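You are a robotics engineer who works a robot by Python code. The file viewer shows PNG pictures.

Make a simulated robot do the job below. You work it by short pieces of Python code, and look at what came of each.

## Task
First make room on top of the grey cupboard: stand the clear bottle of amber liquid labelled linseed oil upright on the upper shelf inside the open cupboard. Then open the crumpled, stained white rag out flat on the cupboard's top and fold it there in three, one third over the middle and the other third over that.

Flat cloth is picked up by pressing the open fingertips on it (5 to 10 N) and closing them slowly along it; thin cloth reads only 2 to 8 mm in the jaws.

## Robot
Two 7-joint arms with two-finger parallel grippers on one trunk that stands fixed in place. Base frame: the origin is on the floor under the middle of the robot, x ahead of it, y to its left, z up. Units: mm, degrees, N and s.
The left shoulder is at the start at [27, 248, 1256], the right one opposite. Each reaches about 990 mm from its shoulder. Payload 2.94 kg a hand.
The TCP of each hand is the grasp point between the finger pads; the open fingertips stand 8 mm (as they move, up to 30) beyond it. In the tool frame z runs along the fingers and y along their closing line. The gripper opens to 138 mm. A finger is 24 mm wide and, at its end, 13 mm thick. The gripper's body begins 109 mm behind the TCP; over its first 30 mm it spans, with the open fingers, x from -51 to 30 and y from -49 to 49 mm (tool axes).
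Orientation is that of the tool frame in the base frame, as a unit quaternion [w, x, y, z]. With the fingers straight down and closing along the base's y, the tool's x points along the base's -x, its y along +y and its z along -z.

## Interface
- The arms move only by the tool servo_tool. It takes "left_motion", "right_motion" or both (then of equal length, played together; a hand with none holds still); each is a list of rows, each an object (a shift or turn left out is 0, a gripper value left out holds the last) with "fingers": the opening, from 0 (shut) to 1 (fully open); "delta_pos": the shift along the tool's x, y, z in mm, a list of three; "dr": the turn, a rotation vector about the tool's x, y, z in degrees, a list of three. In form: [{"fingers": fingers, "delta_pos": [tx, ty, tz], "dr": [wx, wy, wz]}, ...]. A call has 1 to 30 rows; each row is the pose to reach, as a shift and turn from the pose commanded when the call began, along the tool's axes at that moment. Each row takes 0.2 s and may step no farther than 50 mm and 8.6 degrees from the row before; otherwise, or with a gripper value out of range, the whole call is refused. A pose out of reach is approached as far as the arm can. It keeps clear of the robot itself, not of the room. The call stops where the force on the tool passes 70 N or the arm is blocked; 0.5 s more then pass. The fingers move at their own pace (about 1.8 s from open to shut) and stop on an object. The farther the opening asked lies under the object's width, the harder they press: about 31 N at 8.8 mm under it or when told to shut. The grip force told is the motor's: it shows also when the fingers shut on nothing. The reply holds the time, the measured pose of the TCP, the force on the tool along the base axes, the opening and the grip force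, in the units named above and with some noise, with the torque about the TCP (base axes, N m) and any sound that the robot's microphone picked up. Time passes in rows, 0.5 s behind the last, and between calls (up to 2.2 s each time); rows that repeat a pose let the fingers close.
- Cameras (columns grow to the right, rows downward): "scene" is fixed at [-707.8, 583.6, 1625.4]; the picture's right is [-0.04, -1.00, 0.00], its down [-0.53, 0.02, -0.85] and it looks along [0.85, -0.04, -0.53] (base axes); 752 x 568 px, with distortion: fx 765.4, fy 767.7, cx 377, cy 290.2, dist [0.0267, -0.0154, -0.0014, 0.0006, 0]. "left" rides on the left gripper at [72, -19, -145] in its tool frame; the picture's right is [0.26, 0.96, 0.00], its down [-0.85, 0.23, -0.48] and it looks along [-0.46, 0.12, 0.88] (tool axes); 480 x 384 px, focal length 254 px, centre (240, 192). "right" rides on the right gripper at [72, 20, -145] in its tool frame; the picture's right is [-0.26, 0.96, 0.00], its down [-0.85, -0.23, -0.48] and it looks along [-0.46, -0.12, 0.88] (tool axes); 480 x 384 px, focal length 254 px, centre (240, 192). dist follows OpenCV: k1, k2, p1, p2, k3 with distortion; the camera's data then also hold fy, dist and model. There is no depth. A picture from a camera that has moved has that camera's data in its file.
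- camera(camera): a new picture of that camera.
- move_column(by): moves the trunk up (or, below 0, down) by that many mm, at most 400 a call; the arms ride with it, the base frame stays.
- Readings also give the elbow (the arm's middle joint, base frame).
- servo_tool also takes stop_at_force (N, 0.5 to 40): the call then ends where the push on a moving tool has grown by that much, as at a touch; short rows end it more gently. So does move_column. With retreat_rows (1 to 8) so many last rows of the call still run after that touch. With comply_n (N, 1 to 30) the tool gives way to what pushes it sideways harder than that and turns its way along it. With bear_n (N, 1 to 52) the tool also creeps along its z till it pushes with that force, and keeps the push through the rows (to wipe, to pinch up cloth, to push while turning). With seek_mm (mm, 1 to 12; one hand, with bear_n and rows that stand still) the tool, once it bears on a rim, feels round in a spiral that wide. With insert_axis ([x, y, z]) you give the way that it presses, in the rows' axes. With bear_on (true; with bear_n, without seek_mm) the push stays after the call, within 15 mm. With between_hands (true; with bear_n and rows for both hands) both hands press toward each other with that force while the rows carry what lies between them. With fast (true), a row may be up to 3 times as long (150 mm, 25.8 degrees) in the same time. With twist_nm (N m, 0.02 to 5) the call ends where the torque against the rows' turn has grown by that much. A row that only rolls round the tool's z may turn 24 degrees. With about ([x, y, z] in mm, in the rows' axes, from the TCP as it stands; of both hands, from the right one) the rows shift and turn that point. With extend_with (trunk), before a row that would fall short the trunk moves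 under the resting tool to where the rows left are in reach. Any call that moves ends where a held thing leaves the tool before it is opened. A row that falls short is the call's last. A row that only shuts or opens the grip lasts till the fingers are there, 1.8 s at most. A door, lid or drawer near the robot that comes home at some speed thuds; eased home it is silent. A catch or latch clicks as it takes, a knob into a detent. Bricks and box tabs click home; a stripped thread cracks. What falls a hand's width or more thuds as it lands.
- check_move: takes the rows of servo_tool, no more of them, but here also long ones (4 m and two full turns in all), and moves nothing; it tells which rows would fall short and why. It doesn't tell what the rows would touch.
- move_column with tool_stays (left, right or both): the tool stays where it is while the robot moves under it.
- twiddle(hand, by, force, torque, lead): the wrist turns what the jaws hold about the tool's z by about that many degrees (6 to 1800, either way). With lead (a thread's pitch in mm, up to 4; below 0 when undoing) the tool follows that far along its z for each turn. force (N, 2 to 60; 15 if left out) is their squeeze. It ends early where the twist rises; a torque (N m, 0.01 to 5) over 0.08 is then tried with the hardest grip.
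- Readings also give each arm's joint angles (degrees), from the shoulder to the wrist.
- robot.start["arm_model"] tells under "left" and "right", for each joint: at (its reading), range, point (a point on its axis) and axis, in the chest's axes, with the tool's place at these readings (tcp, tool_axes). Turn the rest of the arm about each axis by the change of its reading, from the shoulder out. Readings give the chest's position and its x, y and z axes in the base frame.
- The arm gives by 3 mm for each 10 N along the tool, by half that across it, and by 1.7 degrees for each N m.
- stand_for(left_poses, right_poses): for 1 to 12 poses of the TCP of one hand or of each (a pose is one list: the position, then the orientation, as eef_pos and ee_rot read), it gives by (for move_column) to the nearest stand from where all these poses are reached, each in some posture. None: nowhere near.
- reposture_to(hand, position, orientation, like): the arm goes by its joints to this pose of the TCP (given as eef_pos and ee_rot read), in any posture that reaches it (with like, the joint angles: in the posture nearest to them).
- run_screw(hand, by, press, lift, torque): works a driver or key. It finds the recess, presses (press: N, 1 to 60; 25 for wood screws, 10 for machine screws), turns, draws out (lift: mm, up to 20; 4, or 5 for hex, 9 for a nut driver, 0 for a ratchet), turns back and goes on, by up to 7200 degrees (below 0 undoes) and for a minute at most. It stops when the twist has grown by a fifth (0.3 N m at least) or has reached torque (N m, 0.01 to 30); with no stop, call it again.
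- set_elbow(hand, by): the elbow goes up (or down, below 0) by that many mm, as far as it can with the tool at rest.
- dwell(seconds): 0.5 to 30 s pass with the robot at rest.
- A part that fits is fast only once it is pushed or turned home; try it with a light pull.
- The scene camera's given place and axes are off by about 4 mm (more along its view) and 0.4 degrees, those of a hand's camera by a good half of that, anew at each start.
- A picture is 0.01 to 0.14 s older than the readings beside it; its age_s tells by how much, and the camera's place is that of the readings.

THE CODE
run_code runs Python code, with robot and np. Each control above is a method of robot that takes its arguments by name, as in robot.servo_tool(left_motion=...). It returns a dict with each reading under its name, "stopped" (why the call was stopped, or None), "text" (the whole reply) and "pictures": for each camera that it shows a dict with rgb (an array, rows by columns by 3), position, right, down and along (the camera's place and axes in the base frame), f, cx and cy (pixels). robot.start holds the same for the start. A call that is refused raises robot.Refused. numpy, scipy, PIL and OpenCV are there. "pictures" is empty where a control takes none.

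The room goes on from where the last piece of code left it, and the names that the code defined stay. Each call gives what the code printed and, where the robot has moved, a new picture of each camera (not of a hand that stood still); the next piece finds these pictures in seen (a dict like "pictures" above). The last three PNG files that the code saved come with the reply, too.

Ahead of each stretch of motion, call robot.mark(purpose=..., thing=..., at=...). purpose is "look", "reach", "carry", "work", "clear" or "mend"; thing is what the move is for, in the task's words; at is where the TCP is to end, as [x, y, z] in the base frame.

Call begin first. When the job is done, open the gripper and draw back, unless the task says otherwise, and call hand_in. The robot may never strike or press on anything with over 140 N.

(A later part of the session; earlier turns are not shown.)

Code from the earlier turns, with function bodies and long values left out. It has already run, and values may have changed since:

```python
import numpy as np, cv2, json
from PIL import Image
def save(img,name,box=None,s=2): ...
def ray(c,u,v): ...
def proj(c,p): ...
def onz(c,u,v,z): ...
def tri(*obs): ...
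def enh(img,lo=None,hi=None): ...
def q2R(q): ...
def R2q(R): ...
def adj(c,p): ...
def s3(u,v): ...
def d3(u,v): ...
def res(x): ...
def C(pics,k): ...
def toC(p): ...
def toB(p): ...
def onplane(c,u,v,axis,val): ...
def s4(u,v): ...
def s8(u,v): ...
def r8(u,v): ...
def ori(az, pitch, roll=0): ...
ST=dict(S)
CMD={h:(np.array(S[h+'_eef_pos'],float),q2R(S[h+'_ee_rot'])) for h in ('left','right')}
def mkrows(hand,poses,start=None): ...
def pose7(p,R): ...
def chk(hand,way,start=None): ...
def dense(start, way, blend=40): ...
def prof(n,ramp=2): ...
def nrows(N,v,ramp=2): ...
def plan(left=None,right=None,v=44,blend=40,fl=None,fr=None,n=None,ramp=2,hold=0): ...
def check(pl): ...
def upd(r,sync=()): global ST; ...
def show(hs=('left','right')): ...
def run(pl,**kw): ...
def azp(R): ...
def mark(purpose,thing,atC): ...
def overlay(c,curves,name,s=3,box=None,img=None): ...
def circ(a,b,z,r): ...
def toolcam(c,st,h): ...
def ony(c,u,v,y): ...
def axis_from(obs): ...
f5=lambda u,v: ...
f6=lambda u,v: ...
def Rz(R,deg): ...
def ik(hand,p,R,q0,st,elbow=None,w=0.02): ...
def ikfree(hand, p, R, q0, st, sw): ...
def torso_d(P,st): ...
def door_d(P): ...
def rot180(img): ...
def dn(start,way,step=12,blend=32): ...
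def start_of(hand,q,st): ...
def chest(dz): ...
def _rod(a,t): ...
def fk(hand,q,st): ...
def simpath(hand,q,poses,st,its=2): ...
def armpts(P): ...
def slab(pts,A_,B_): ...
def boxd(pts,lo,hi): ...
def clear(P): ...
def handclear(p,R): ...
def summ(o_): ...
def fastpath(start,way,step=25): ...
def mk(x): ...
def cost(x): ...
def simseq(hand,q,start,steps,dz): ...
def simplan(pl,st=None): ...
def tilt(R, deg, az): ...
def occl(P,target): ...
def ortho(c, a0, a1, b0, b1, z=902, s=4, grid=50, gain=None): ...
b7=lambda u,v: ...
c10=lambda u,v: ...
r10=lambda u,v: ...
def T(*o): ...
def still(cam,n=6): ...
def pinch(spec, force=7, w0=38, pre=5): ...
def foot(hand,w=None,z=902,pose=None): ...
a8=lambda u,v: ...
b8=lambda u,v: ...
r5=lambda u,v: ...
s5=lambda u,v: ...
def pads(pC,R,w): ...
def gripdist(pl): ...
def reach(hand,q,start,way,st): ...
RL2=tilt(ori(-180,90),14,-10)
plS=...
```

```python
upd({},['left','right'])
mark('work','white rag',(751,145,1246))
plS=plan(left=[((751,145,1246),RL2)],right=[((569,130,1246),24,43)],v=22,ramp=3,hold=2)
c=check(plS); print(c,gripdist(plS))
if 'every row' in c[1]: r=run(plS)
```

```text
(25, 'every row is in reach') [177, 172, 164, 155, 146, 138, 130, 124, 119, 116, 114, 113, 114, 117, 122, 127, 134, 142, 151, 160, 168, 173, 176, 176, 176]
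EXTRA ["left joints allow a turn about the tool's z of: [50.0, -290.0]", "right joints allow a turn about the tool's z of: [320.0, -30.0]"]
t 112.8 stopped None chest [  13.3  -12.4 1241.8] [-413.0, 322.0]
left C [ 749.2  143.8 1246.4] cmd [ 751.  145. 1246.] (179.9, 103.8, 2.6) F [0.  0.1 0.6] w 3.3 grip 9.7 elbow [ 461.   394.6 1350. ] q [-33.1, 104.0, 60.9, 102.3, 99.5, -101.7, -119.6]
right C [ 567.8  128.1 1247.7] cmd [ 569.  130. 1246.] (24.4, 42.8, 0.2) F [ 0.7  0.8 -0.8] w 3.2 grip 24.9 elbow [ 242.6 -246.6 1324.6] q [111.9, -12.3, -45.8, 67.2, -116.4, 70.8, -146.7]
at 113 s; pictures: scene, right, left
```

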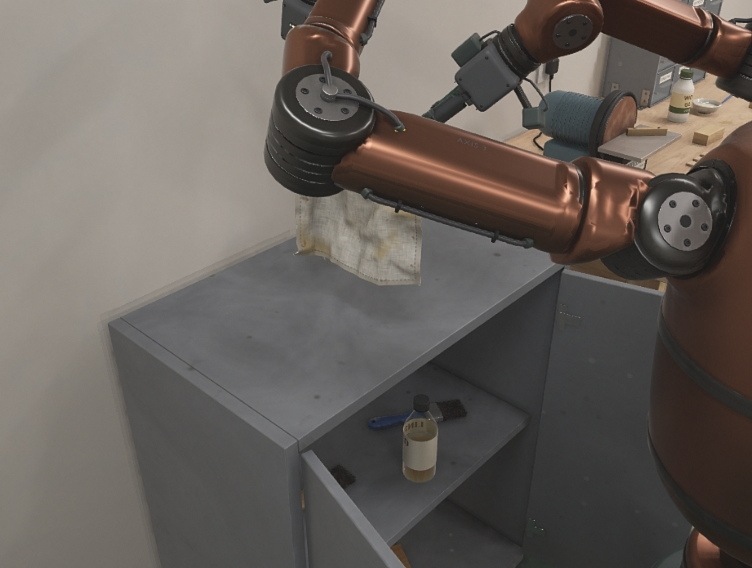

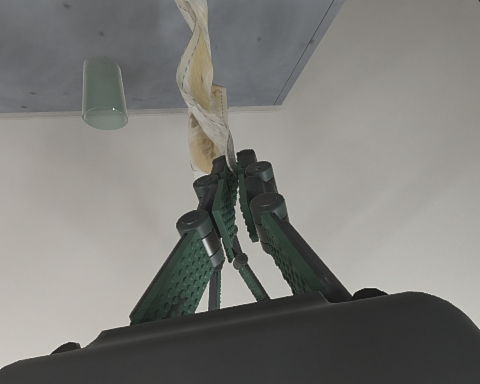

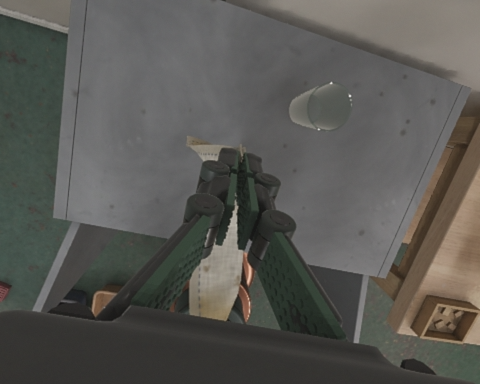

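```python
S12=still('scene',1); R12=still('right',1); L12=still('left',1)
save(enh(S12['rgb'],40,220),'a.png',(280,180,440,300),8)
save(enh(R12['rgb'],20,230),'b.png',(150,0,290,200),6)
save(enh(L12['rgb'],20,200),'c.png',(160,120,300,330),6)
```

```text
at 116 s; pictures: a.png, b.png, c.png
```

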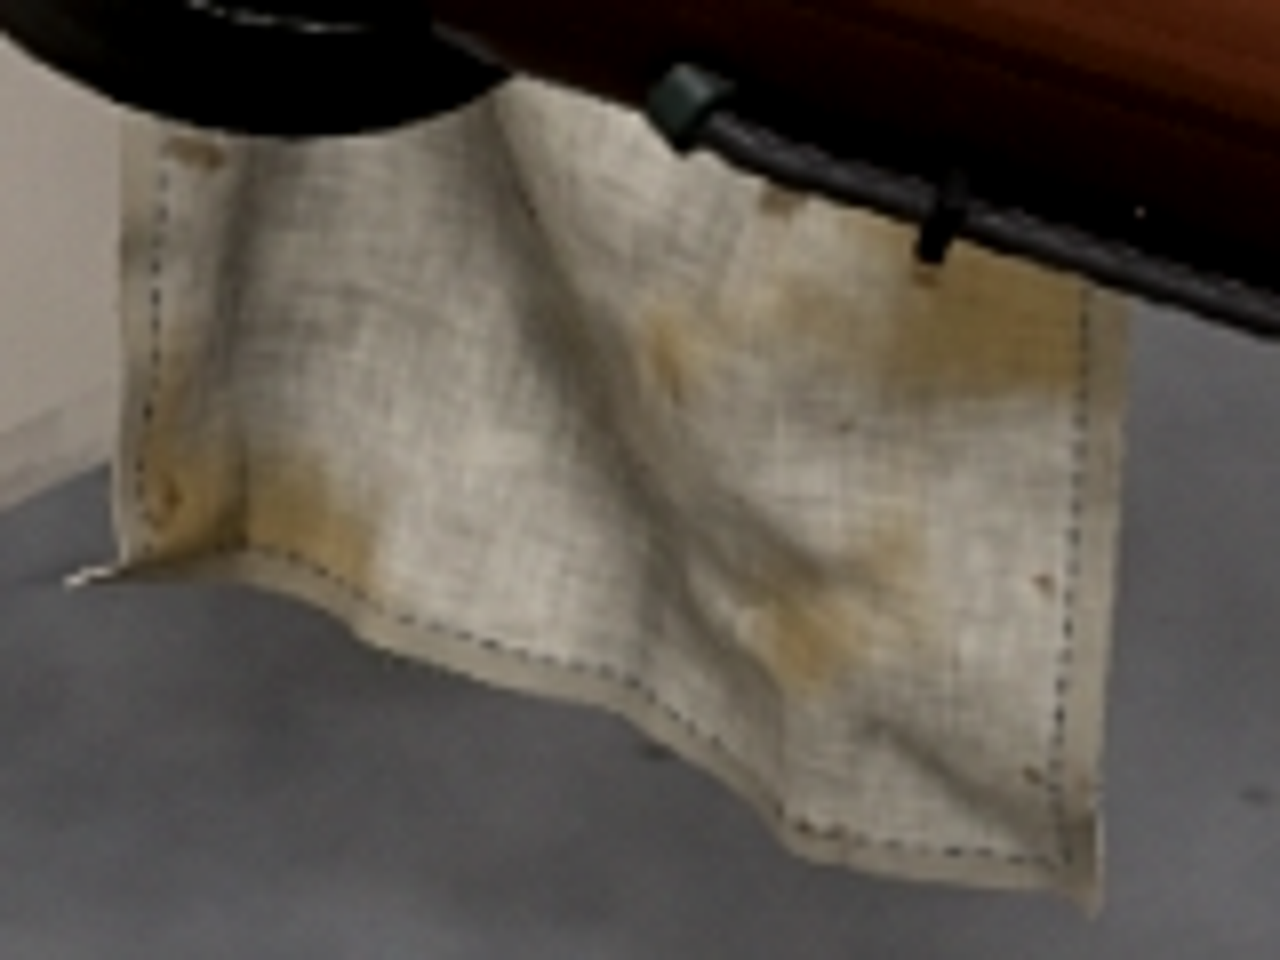

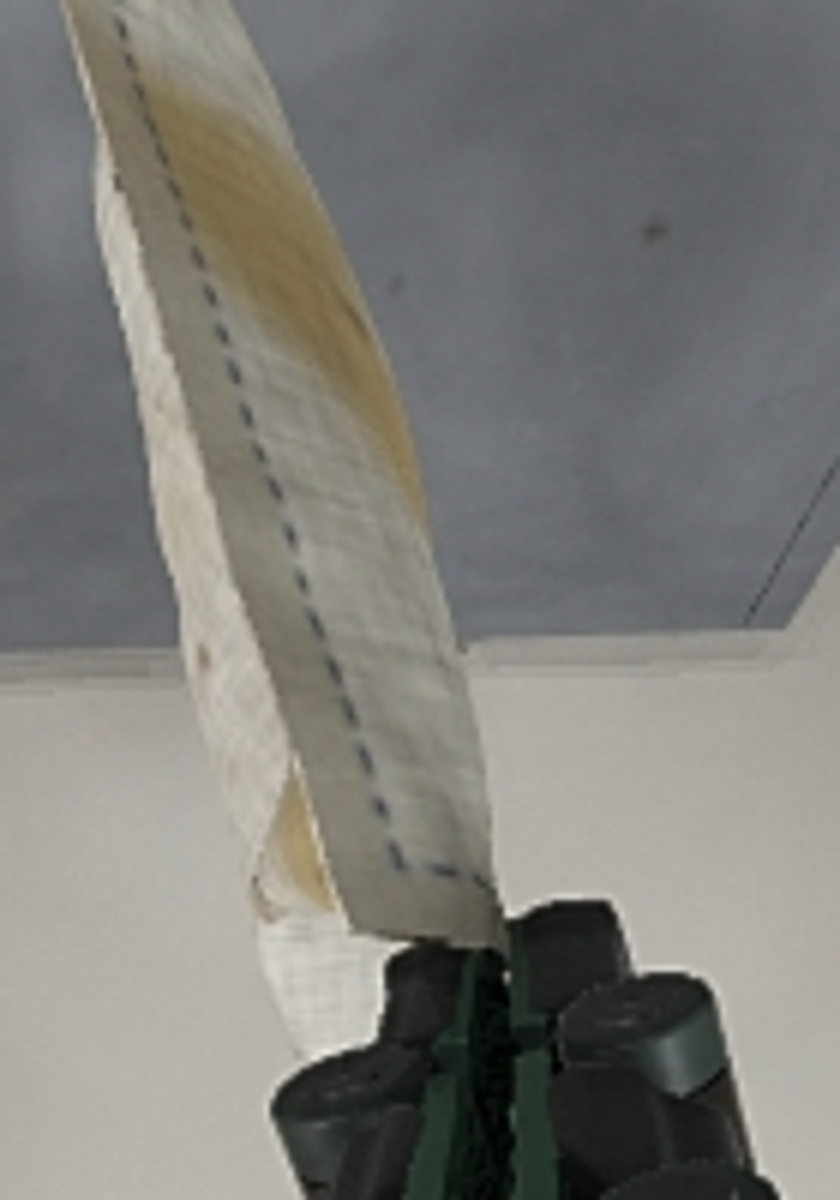

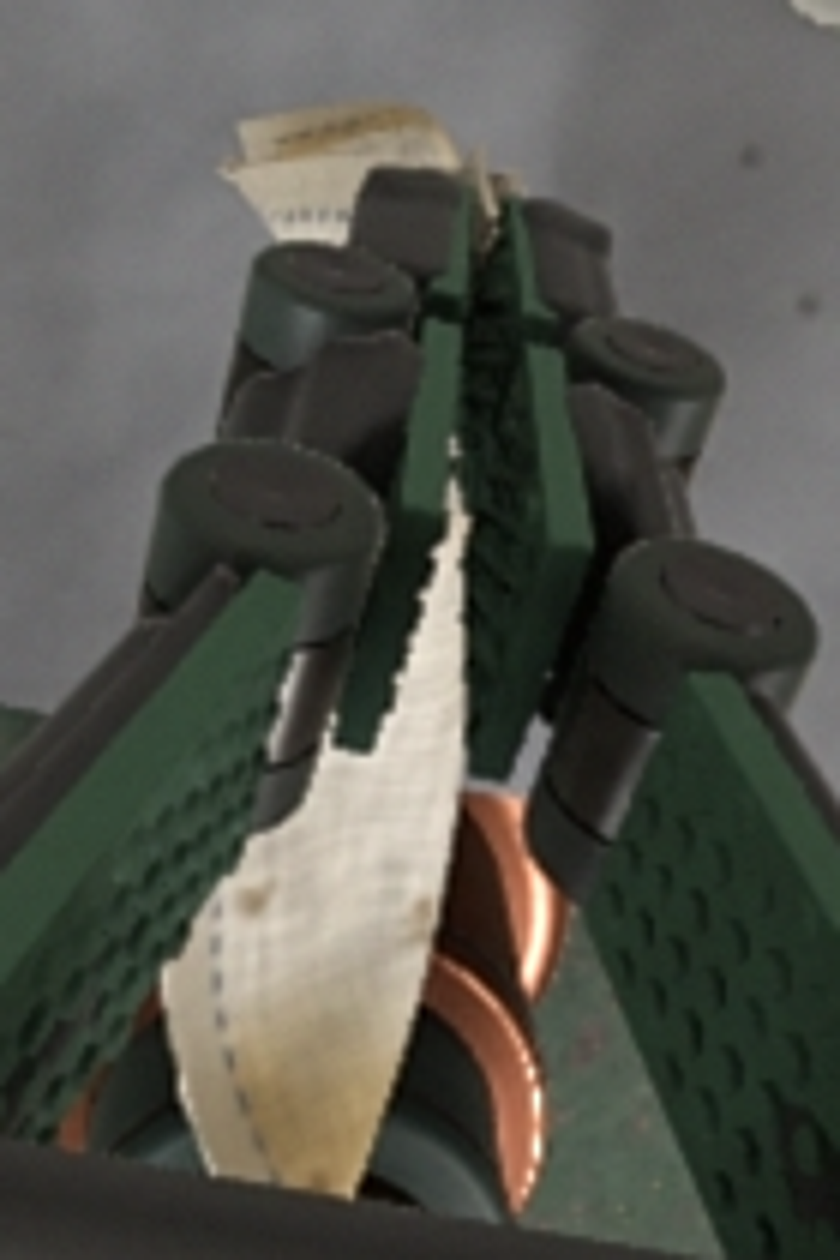

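```python
a8=lambda u,v:(280+u/8,180+v/8)
print('c4',T((S12,*a8(68,585)),(L12,160+238/6,120+122/6)))
for b in (110,130,150): print(b,'c3',onplane(S12,*a8(1095,915),1,b),'D top',onplane(S12,*a8(1135,305),1,b),'B',onplane(S12,*a8(120,130),1,b+20))
print('D stain',T((S12,*a8(1130,310)),(R12,150+160/6,345/6)))
o_,d=ray(R12,150+350/6,930/6); print('c2 approx',toC(o_+d*190), 'right tip',toC(np.array(ST['right_eef_pos'])+q2R(ST['right_ee_rot'])@[0,0,29]),'left tip',toC(np.array(ST['left_eef_pos'])+q2R(ST['left_ee_rot'])@[0,0,29]))
```

```text
c4 (array([ 758.2,  188.3, 1018.3]), [10.2, 10.2])
110 c3 [560.5 110.  984.4] D top [ 555.5  110.  1119.8] B [ 816.4  130.  1081.3]
130 c3 [ 544.3  130.  1000.4] D top [ 539.4  130.  1132.4] B [ 793.2  150.  1095.2]
150 c3 [ 528.   150.  1016.4] D top [ 523.3  150.  1145.1] B [ 770.   170.  1109.1]
D stain (array([ 573. ,  101.8, 1121.2]), [12.5, 12.5])
c2 approx [ 586.1  115.1 1214. ] right tip [ 587.1  137.  1228. ] left tip [ 756.1  142.5 1218.3]
at 116 s; pictures: none, as the robot has not moved
```

```python
def tipw(tipC,R): return (np.asarray(tipC,float)-29*toC(R[:,2]),R)
def tipof(h): return toC(np.array(ST[h+'_eef_pos'])+q2R(ST[h+'_ee_rot'])@[0,0,29])
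mark('work','white rag',(752,-110,936))
r=robot.move_column(by=-70); upd(r,['left','right']); show()
RL3=tilt(ori(-180,90),16,-20)
wl=[tipw((758,134,1118),RL2),tipw((759,20,1010),RL3),tipw((759,-80,936),RL3),tipw((759,-112,909),RL3)]
wr=[tipw((580,118,1132),ori(22,45)),tipw((574,-10,1020),ori(14,52)),tipw((572,-114,940),ori(7,58)),tipw((572,-147,911),ori(5,60))]
pl=plan(left=wl,right=wr,v=20,blend=25,ramp=2)
def tipd(pl): return [round(float(np.linalg.norm((l[0]+l[1]@[-12,0,29])-(r_[0]+r_[1]@[0,0,29])))) for l,r_ in zip(pl['left'],pl['right'])]
c=check(pl); print(c,tipd(pl)); simplan(pl)
if 'every row' in c[1] and ST['right_width']>1.5: r=run(pl)
```

```text
t 117.8 stopped None chest [  23.3  -23.2 1169.3] [-343.0, 392.0]
left C [ 750.2  143.5 1177.4] cmd [ 750.2  143.5 1177.4] (180.0, 103.8, 2.4) F [-0.5  0.8  0.2] w 2.7 grip 8.8 elbow [ 499.   378.5 1218.8] q [2.7, 95.1, 38.8, 105.7, 93.8, -114.9, -117.7]
right C [ 566.9  129.3 1178.2] cmd [ 566.9  129.3 1178.2] (24.2, 42.7, 0.0) F [ 0.1 -0.1 -0.5] w 1.7 grip 28.2 elbow [ 233.  -257.7 1329.6] q [127.0, -4.8, -61.5, 67.6, -98.8, 58.1, -140.0]
(21, 'every row is in reach') [161, 164, 167, 169, 170, 171, 172, 173, 174, 175, 176, 177, 177, 177, 178, 178, 178, 179, 179, 179, 179]
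left {'clear': 131, 'torso': 467, 'err': np.float64(0.0), 'q': array([ 42.1,  73.8, -28.4, 112.1,  68.4, -93.8, -94.8]), 'elbow': array([ 572.7,  247.3, 1109.3])} hand -2
right {'clear': 200, 'torso': 225, 'err': np.float64(0.0), 'q': array([ 104.2,   11.6,  -81.9,   80.2, -103.1,   59. , -133.9]), 'elbow': array([ 204.7, -414.7, 1229.3])} hand 5
EXTRA ["left joints allow a turn about the tool's z of: [80.0, -280.0]", "right joints allow a turn about the tool's z of: [340.0, -40.0]"]
t 123.1 stopped None chest [  23.7  -23.4 1169.7] [-343.0, 392.0]
left C [ 750.8 -110.9  937.2] cmd [ 751.5 -109.3  936.9] (179.1, 104.8, 5.8) F [-0.9 -0.1  0.4] w 2.7 grip 8.7 elbow [ 575.4  251.  1118. ] q [42.7, 75.0, -29.9, 112.5, 69.4, -92.2, -94.3]
right C [ 559. -149.  935.] cmd [ 557.6 -148.3  936.1] (5.0, 60.4, 0.1) F [ 1.   0.6 -0.2] w 1.1 grip 31.1 elbow [ 205.1 -412.  1230.8] q [104.3, 11.6, -82.4, 80.1, -102.4, 58.6, -134.2]
at 123 s; pictures: scene, right, left
```

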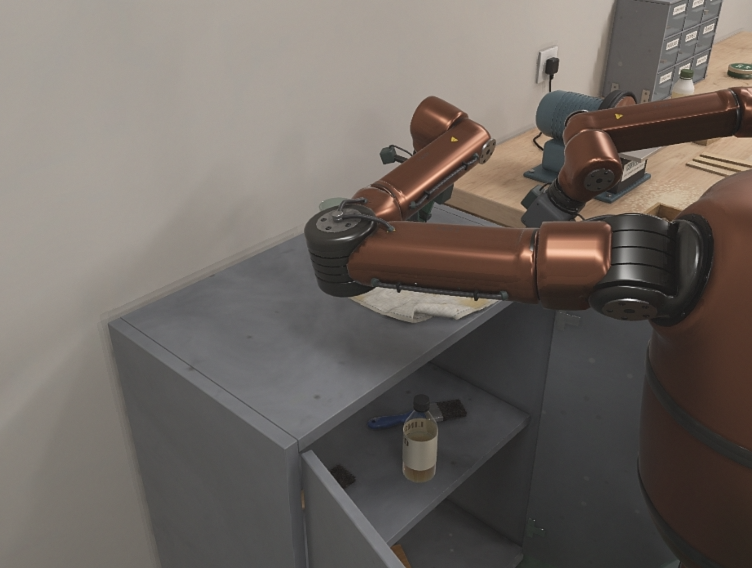

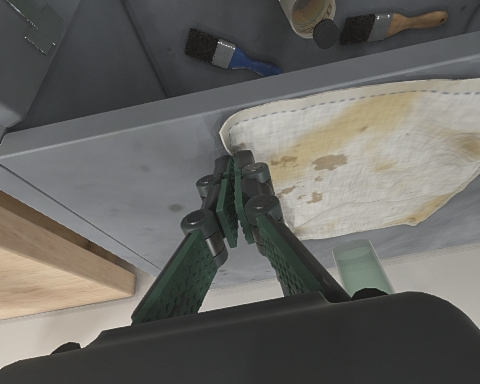

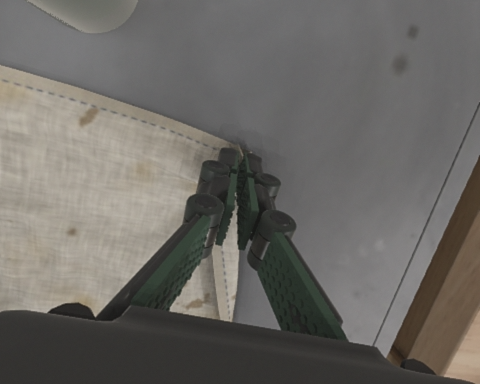

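```python
S13=C(seen,'scene'); R13=C(seen,'right'); L13=C(seen,'left')
Image.fromarray(ortho(R13,500,840,-200,140,901,3,gain=(40,240))).save('a.png')
Image.fromarray(ortho(L13,500,840,-200,140,901,3,gain=(30,210))).save('b.png')
Image.fromarray(ortho(S13,500,840,-200,140,901,3,gain=(30,210))).save('c.png')
```

```text
at 123 s; pictures: a.png, b.png, c.png
```

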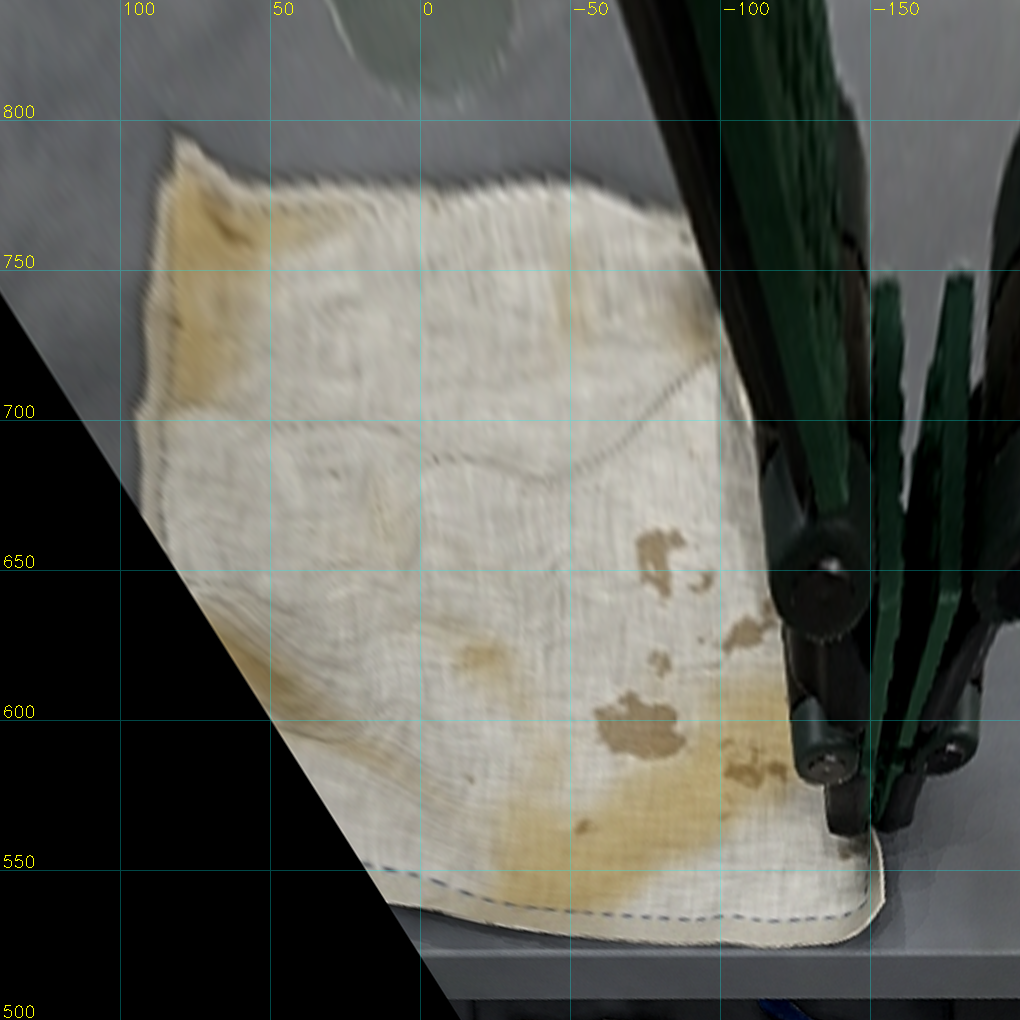

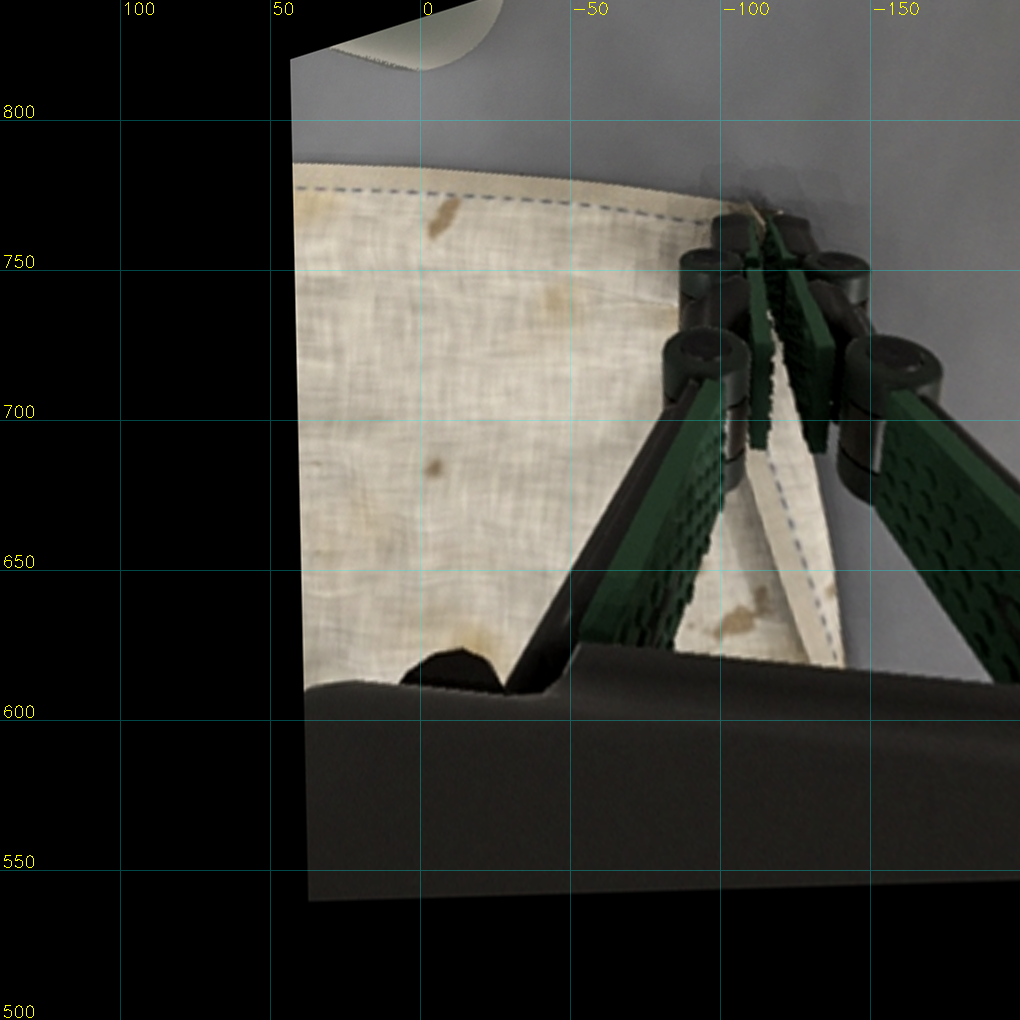

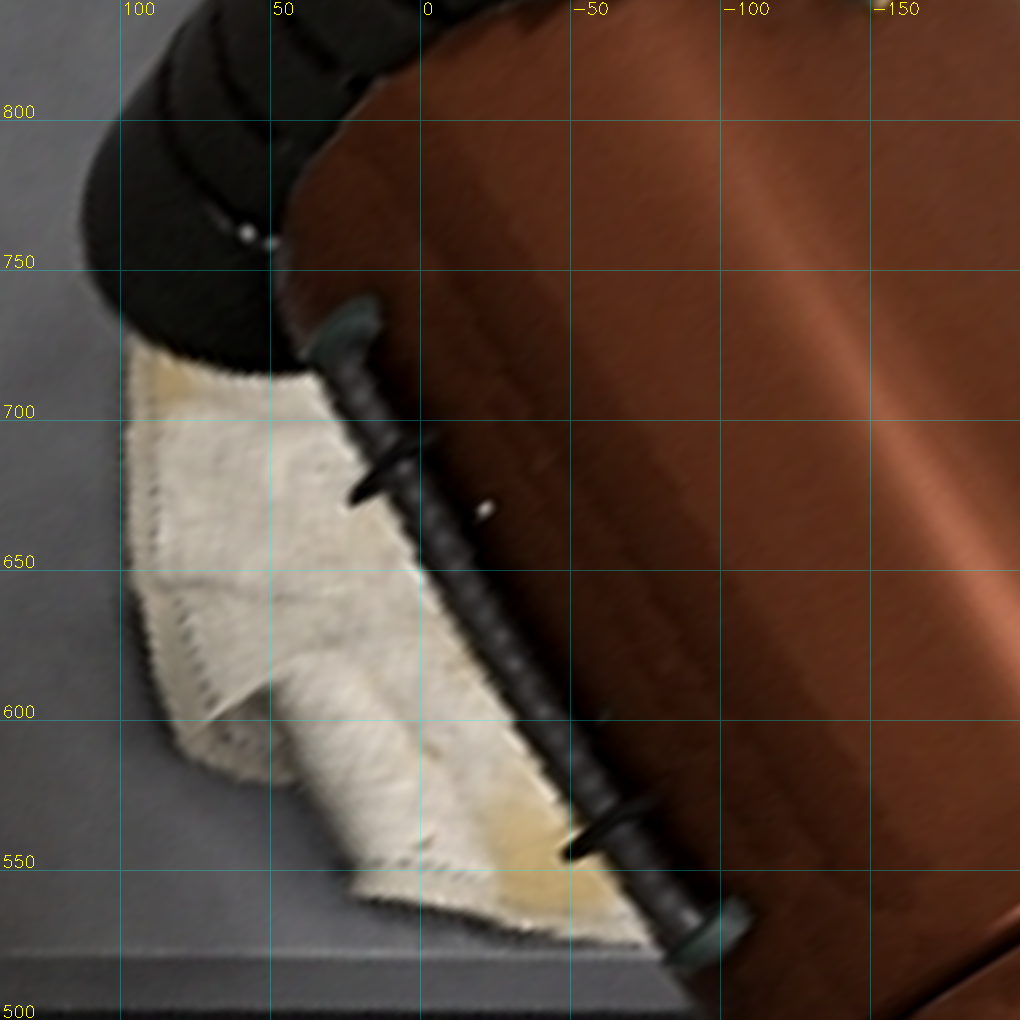

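```python
print(tipof('left'),tipof('right'))
save(enh(S13['rgb'],40,220),'a.png',(345,275,495,335),9)
upd({},['left','right'])
RLc=CMD['left'][1]; RRc=CMD['right'][1]
for d in (90,120):
    wl=[tipw((762,-112-30,924),RL3),tipw((765,-112-d+25,924),RL3),tipw((765,-112-d,909),RL3)]
    wr=[tipw((577,-147-30,926),ori(3,60)),tipw((581,-147-d+25,926),ori(0,60)),tipw((581,-147-d,911),ori(0,60))]
    pl=plan(left=wl,right=wr,v=14,blend=15); print(check(pl),tipd(pl)); simplan(pl)
```

```text
[ 758.2 -113.8  909.3] [ 573.2 -147.7  909.8]
(10, 'every row is in reach') [177, 177, 177, 177, 176, 176, 176, 176, 176, 176]
left {'clear': 119, 'torso': 454, 'err': np.float64(0.0), 'q': array([ 55. ,  62.8, -37.7, 101.6,  64.1, -96.6, -93.6]), 'elbow': array([ 590.2,  157.8, 1096.8])} hand -2
right {'clear': 198, 'torso': 319, 'err': np.float64(0.0), 'q': array([ 101.7,   18.7,  -83. ,   79.1, -101.5,   57.7, -138. ]), 'elbow': array([ 177.3, -456. , 1227.5])} hand 5
(12, 'every row is in reach') [177, 177, 177, 177, 177, 176, 176, 176, 176, 176, 176, 176]
left {'clear': 117, 'torso': 449, 'err': np.float64(0.0), 'q': array([ 58.4,  58.9, -39.8,  97.6,  62.7, -97.2, -93.6]), 'elbow': array([ 591.5,  127.5, 1094.7])} hand -2
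right {'clear': 198, 'torso': 319, 'err': np.float64(0.0), 'q': array([ 100.4,   21.4,  -82.8,   78.7, -100.4,   57. , -141.8]), 'elbow': array([ 164.9, -471.4, 1224.1])} hand 5
at 126 s; pictures: scene, a.png
```

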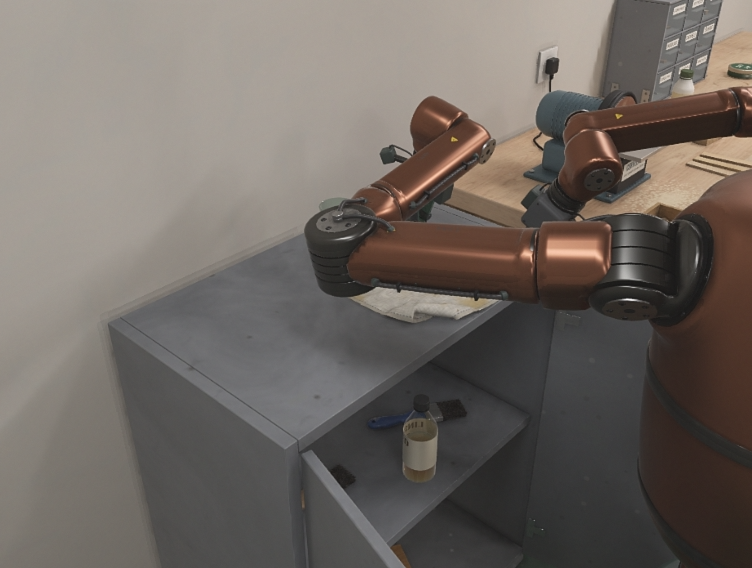

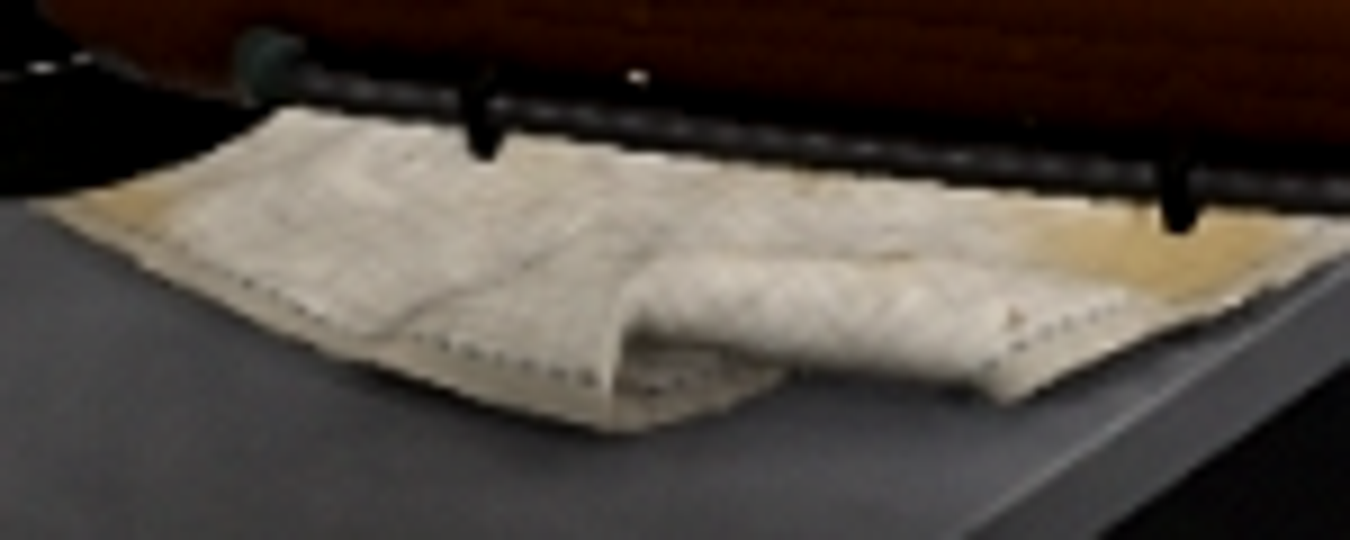

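```python
d=120
mark('work','white rag',(758,-230,937))
wl=[tipw((762,-112-30,924),RL3),tipw((766,-112-d+25,924),RL3),tipw((766,-112-d,908),RL3)]
wr=[tipw((577,-147-30,926),ori(3,60)),tipw((582,-147-d+25,926),ori(0,60)),tipw((582,-147-d,910),ori(0,60))]
pl=plan(left=wl,right=wr,v=24,blend=15,ramp=1); c=check(pl); print(c,tipd(pl))
if 'every row' in c[1]: r=run(pl)
```

```text
(7, 'every row is in reach') [177, 177, 177, 176, 176, 176, 176]
EXTRA ["left joints allow a turn about the tool's z of: [80.0, -280.0]", "right joints allow a turn about the tool's z of: [350.0, -30.0]"]
t 129.6 stopped None chest [  23.1  -22.3 1170.5] [-343.0, 392.0]
left C [ 757.6 -228.8  933.6] cmd [ 758.5 -229.3  935.9] (179.0, 105.4, 5.1) F [-0.4  0.4  0.3] w 2.7 grip 9.3 elbow [ 592.6  129.  1092.2] q [58.1, 59.1, -40.1, 97.9, 62.4, -96.9, -93.6]
right C [ 565.2 -266.5  934.3] cmd [ 567.5 -267.   935.1] (0.1, 59.9, 0.0) F [-0.7  0.6  0.7] w 1.1 grip 30.8 elbow [ 164.2 -470.7 1224.3] q [100.3, 21.7, -83.0, 79.2, -100.8, 56.6, -141.3]
at 130 s; pictures: scene, right, left
```

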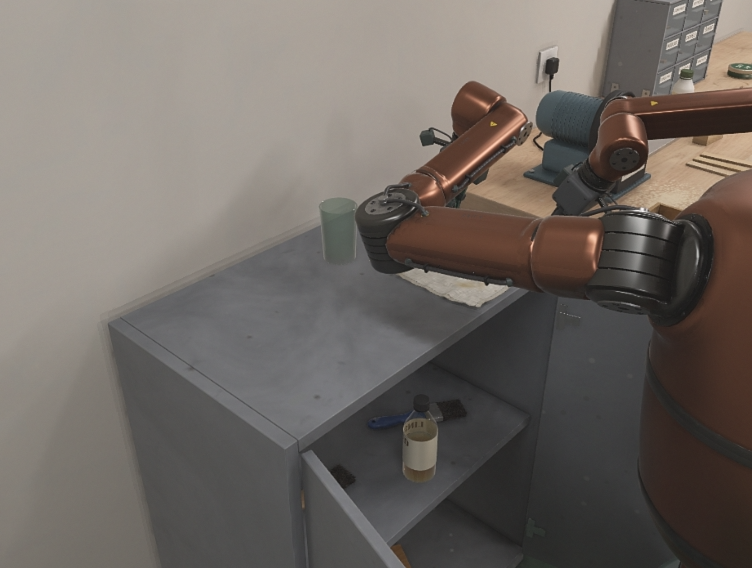

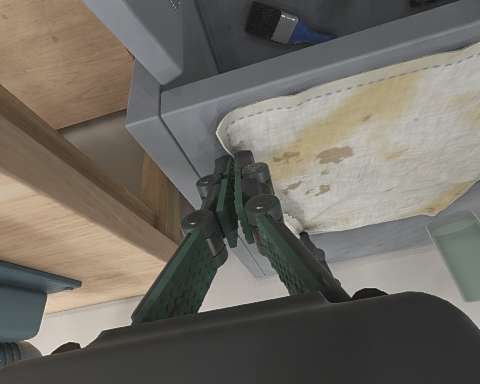

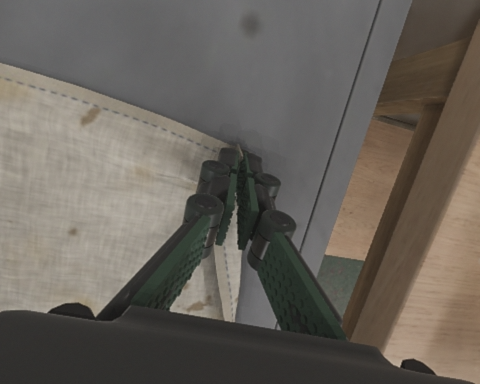

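```python
mark('clear','white rag',(758,-250,945))
pl=plan(left=[tipw((766,-247,910),RL3)],right=[tipw((582,-279,914),ori(0,60))],n=4,ramp=1,fl=56/138,fr=40/138)
for h in pl: pl[h]=[(CMD[h][0],CMD[h][1],pl[h][0][2])]+pl[h]
r=run(pl)
```

```text
EXTRA ["left joints allow a turn about the tool's z of: [80.0, -280.0]", "right joints allow a turn about the tool's z of: [350.0, -30.0]"]
t 132.5 stopped None chest [  22.8  -22.3 1170.5] [-343.0, 392.0]
left C [ 757.6 -242.7  935.7] cmd [ 758.5 -244.3  937.9] (179.1, 105.2, 5.1) F [-0.1  0.5  2.2] w 56.0 grip 0.3 elbow [ 589.7  114.1 1093.1] q [60.0, 57.1, -41.1, 95.5, 62.0, -97.3, -93.8]
right C [ 567.5 -277.5  938.9] cmd [ 567.5 -279.   939.1] (0.1, 60.0, 0.1) F [ 0.2 -0.1 -0.1] w 39.4 grip 0.0 elbow [ 162.2 -476.9 1225.2] q [100.1, 22.6, -82.6, 78.7, -99.9, 56.7, -143.1]
at 132 s; pictures: scene, right, left
```

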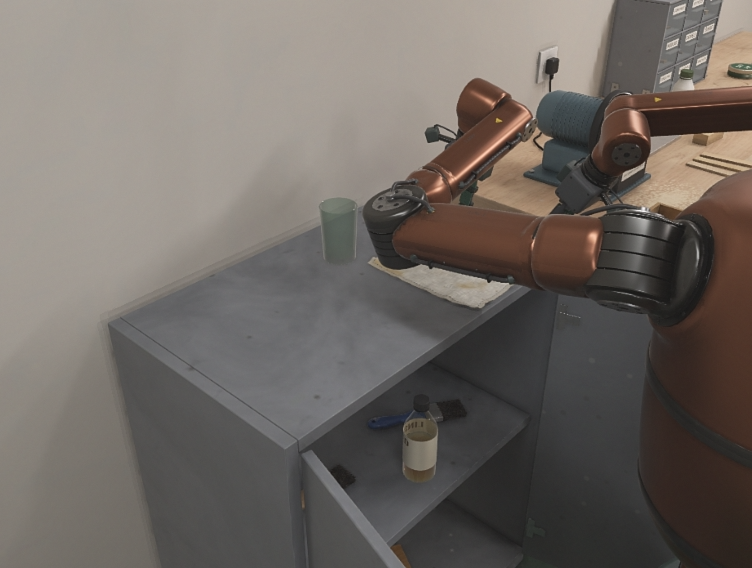

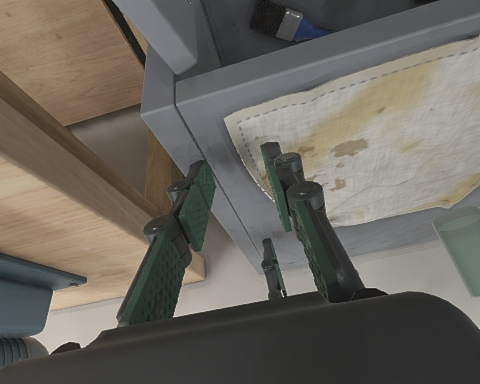

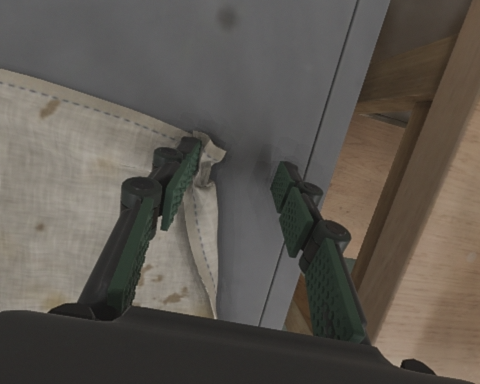

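```python
L14=still('left',2); R14=still('right',1)
save(enh(L14['rgb'],20,200),'a.png',(140,100,300,330),6)
Image.fromarray(ortho(R14,500,840,-330,10,901,3,gain=(40,240))).save('b.png')
print(tipof('left'),tipof('right'))
```

```text
[ 765.2 -245.3  907.8] [ 582.  -277.4  913.8]
at 132 s; pictures: a.png, b.png
```

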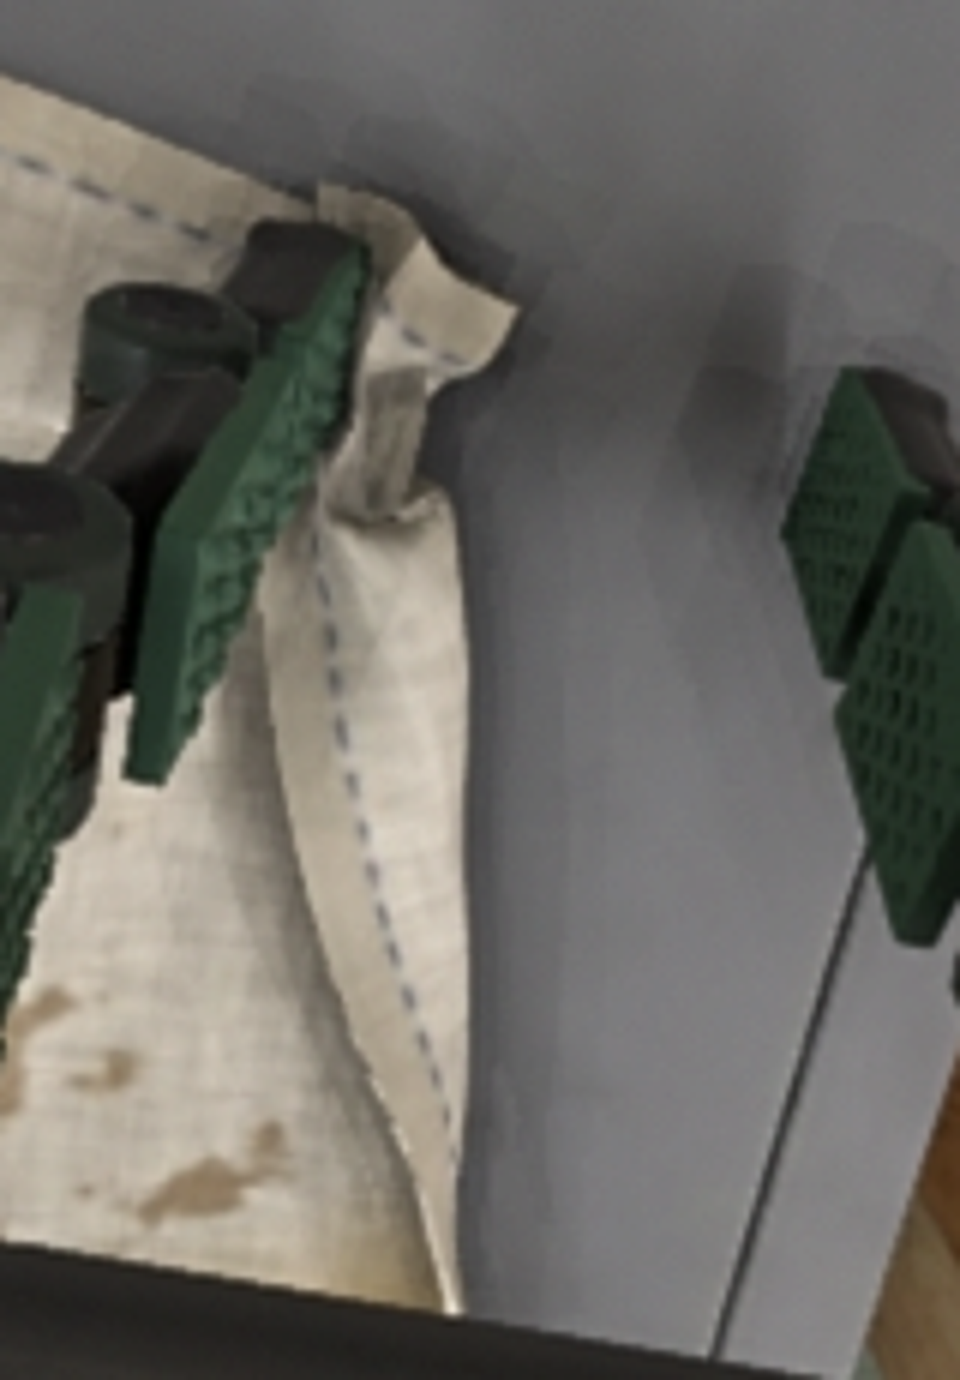

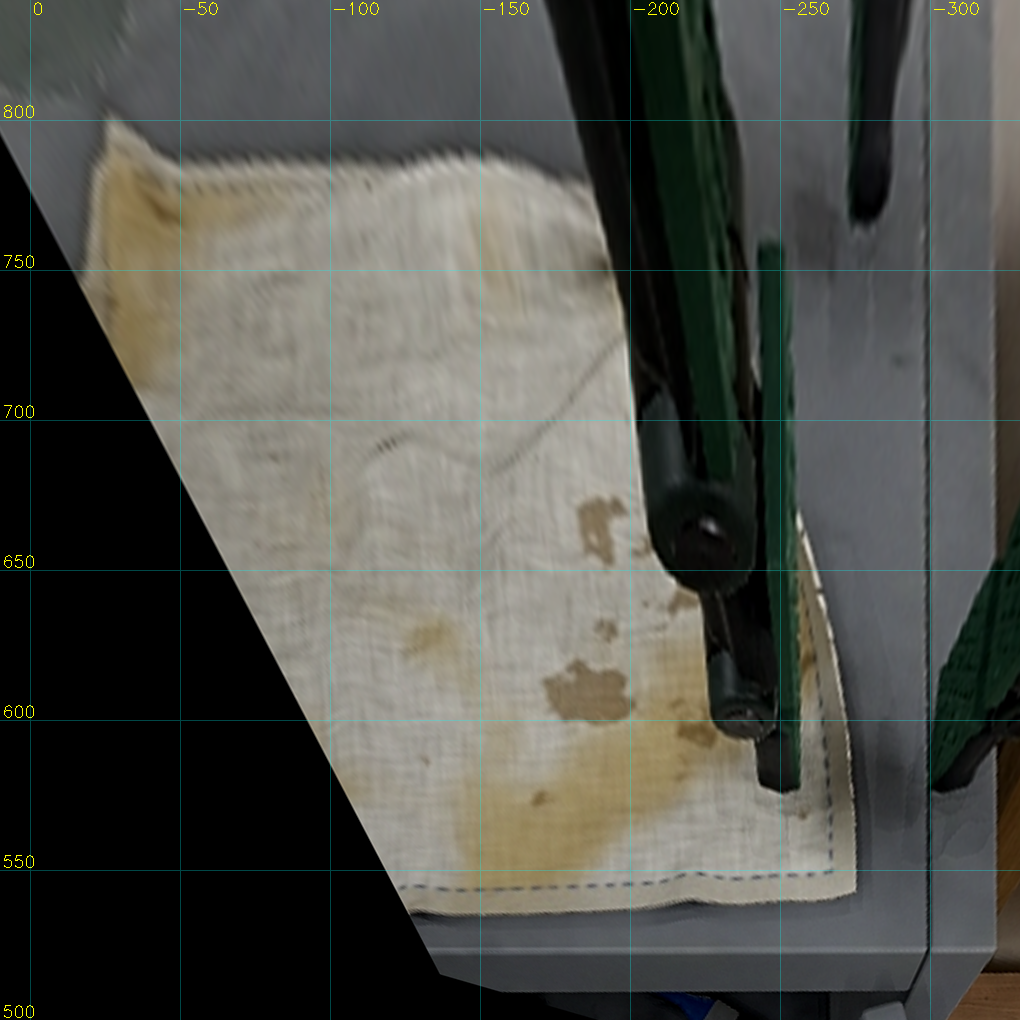

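```python
upd({},['left','right'])
mark('clear','white rag',(758,-255,950))
pl=plan(left=[tipw((766,-251,917),RL3),tipw((766,-258,922),RL3)],n=3,ramp=1,blend=3,hold=2)
r=run(pl)
```

```text
EXTRA ["left joints allow a turn about the tool's z of: [80.0, -280.0]"]
t 133.6 stopped None chest [  23.1  -22.3 1170.5] [-343.0, 392.0]
left C [ 760.6 -254.8  950.9] cmd [ 758.5 -255.3  949.9] (179.7, 105.2, 5.7) F [-0.6  0.   0.5] w 56.0 grip 0.0 elbow [ 593.1  100.1 1101.4] q [62.2, 56.0, -41.1, 93.7, 62.3, -98.1, -93.7]
at 134 s; pictures: scene, left
```

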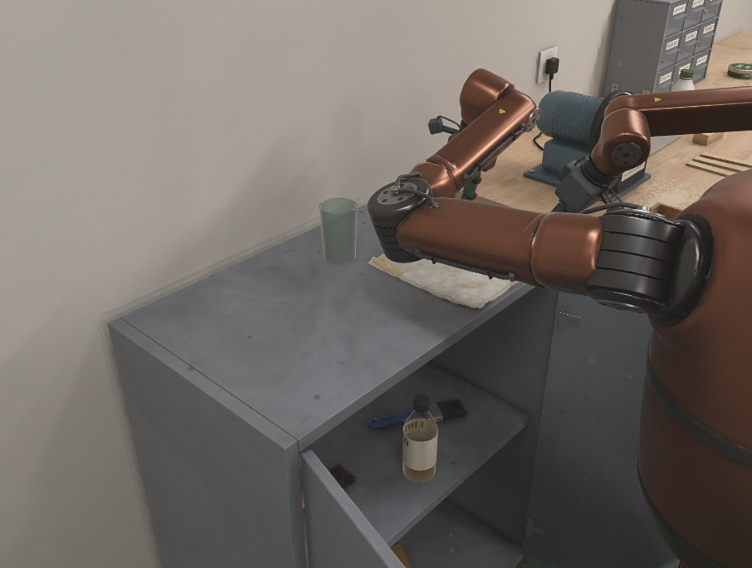

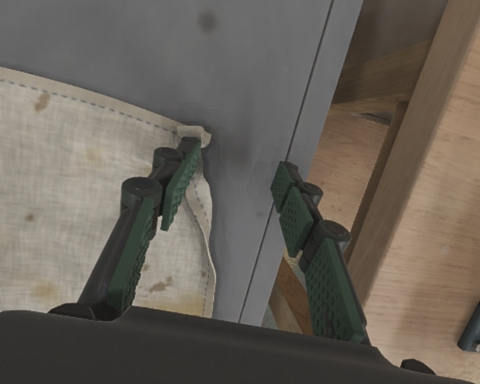

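```python
L15=still('left',2); R15=still('right',2)
save(enh(L15['rgb'],20,200),'a.png',(140,100,260,320),6)
save(enh(R15['rgb'],20,240),'b.png',(230,180,360,300),8)
print(tipof('left'))
for uv in ((177,125),(211,136),(205,147),(203,172),(213,210),(216,300)): print(onplane(L15,*uv,2,908))
```

```text
[ 768.2 -257.6  923.1]
[ 784.3 -208.7  908. ]
[ 782.5 -234.5  908. ]
[ 773.4 -231.9  908. ]
[ 754.2 -234.5  908. ]
[ 725.1 -249.1  908. ]
[ 641.3 -270.8  908. ]
at 134 s; pictures: a.png, b.png
```

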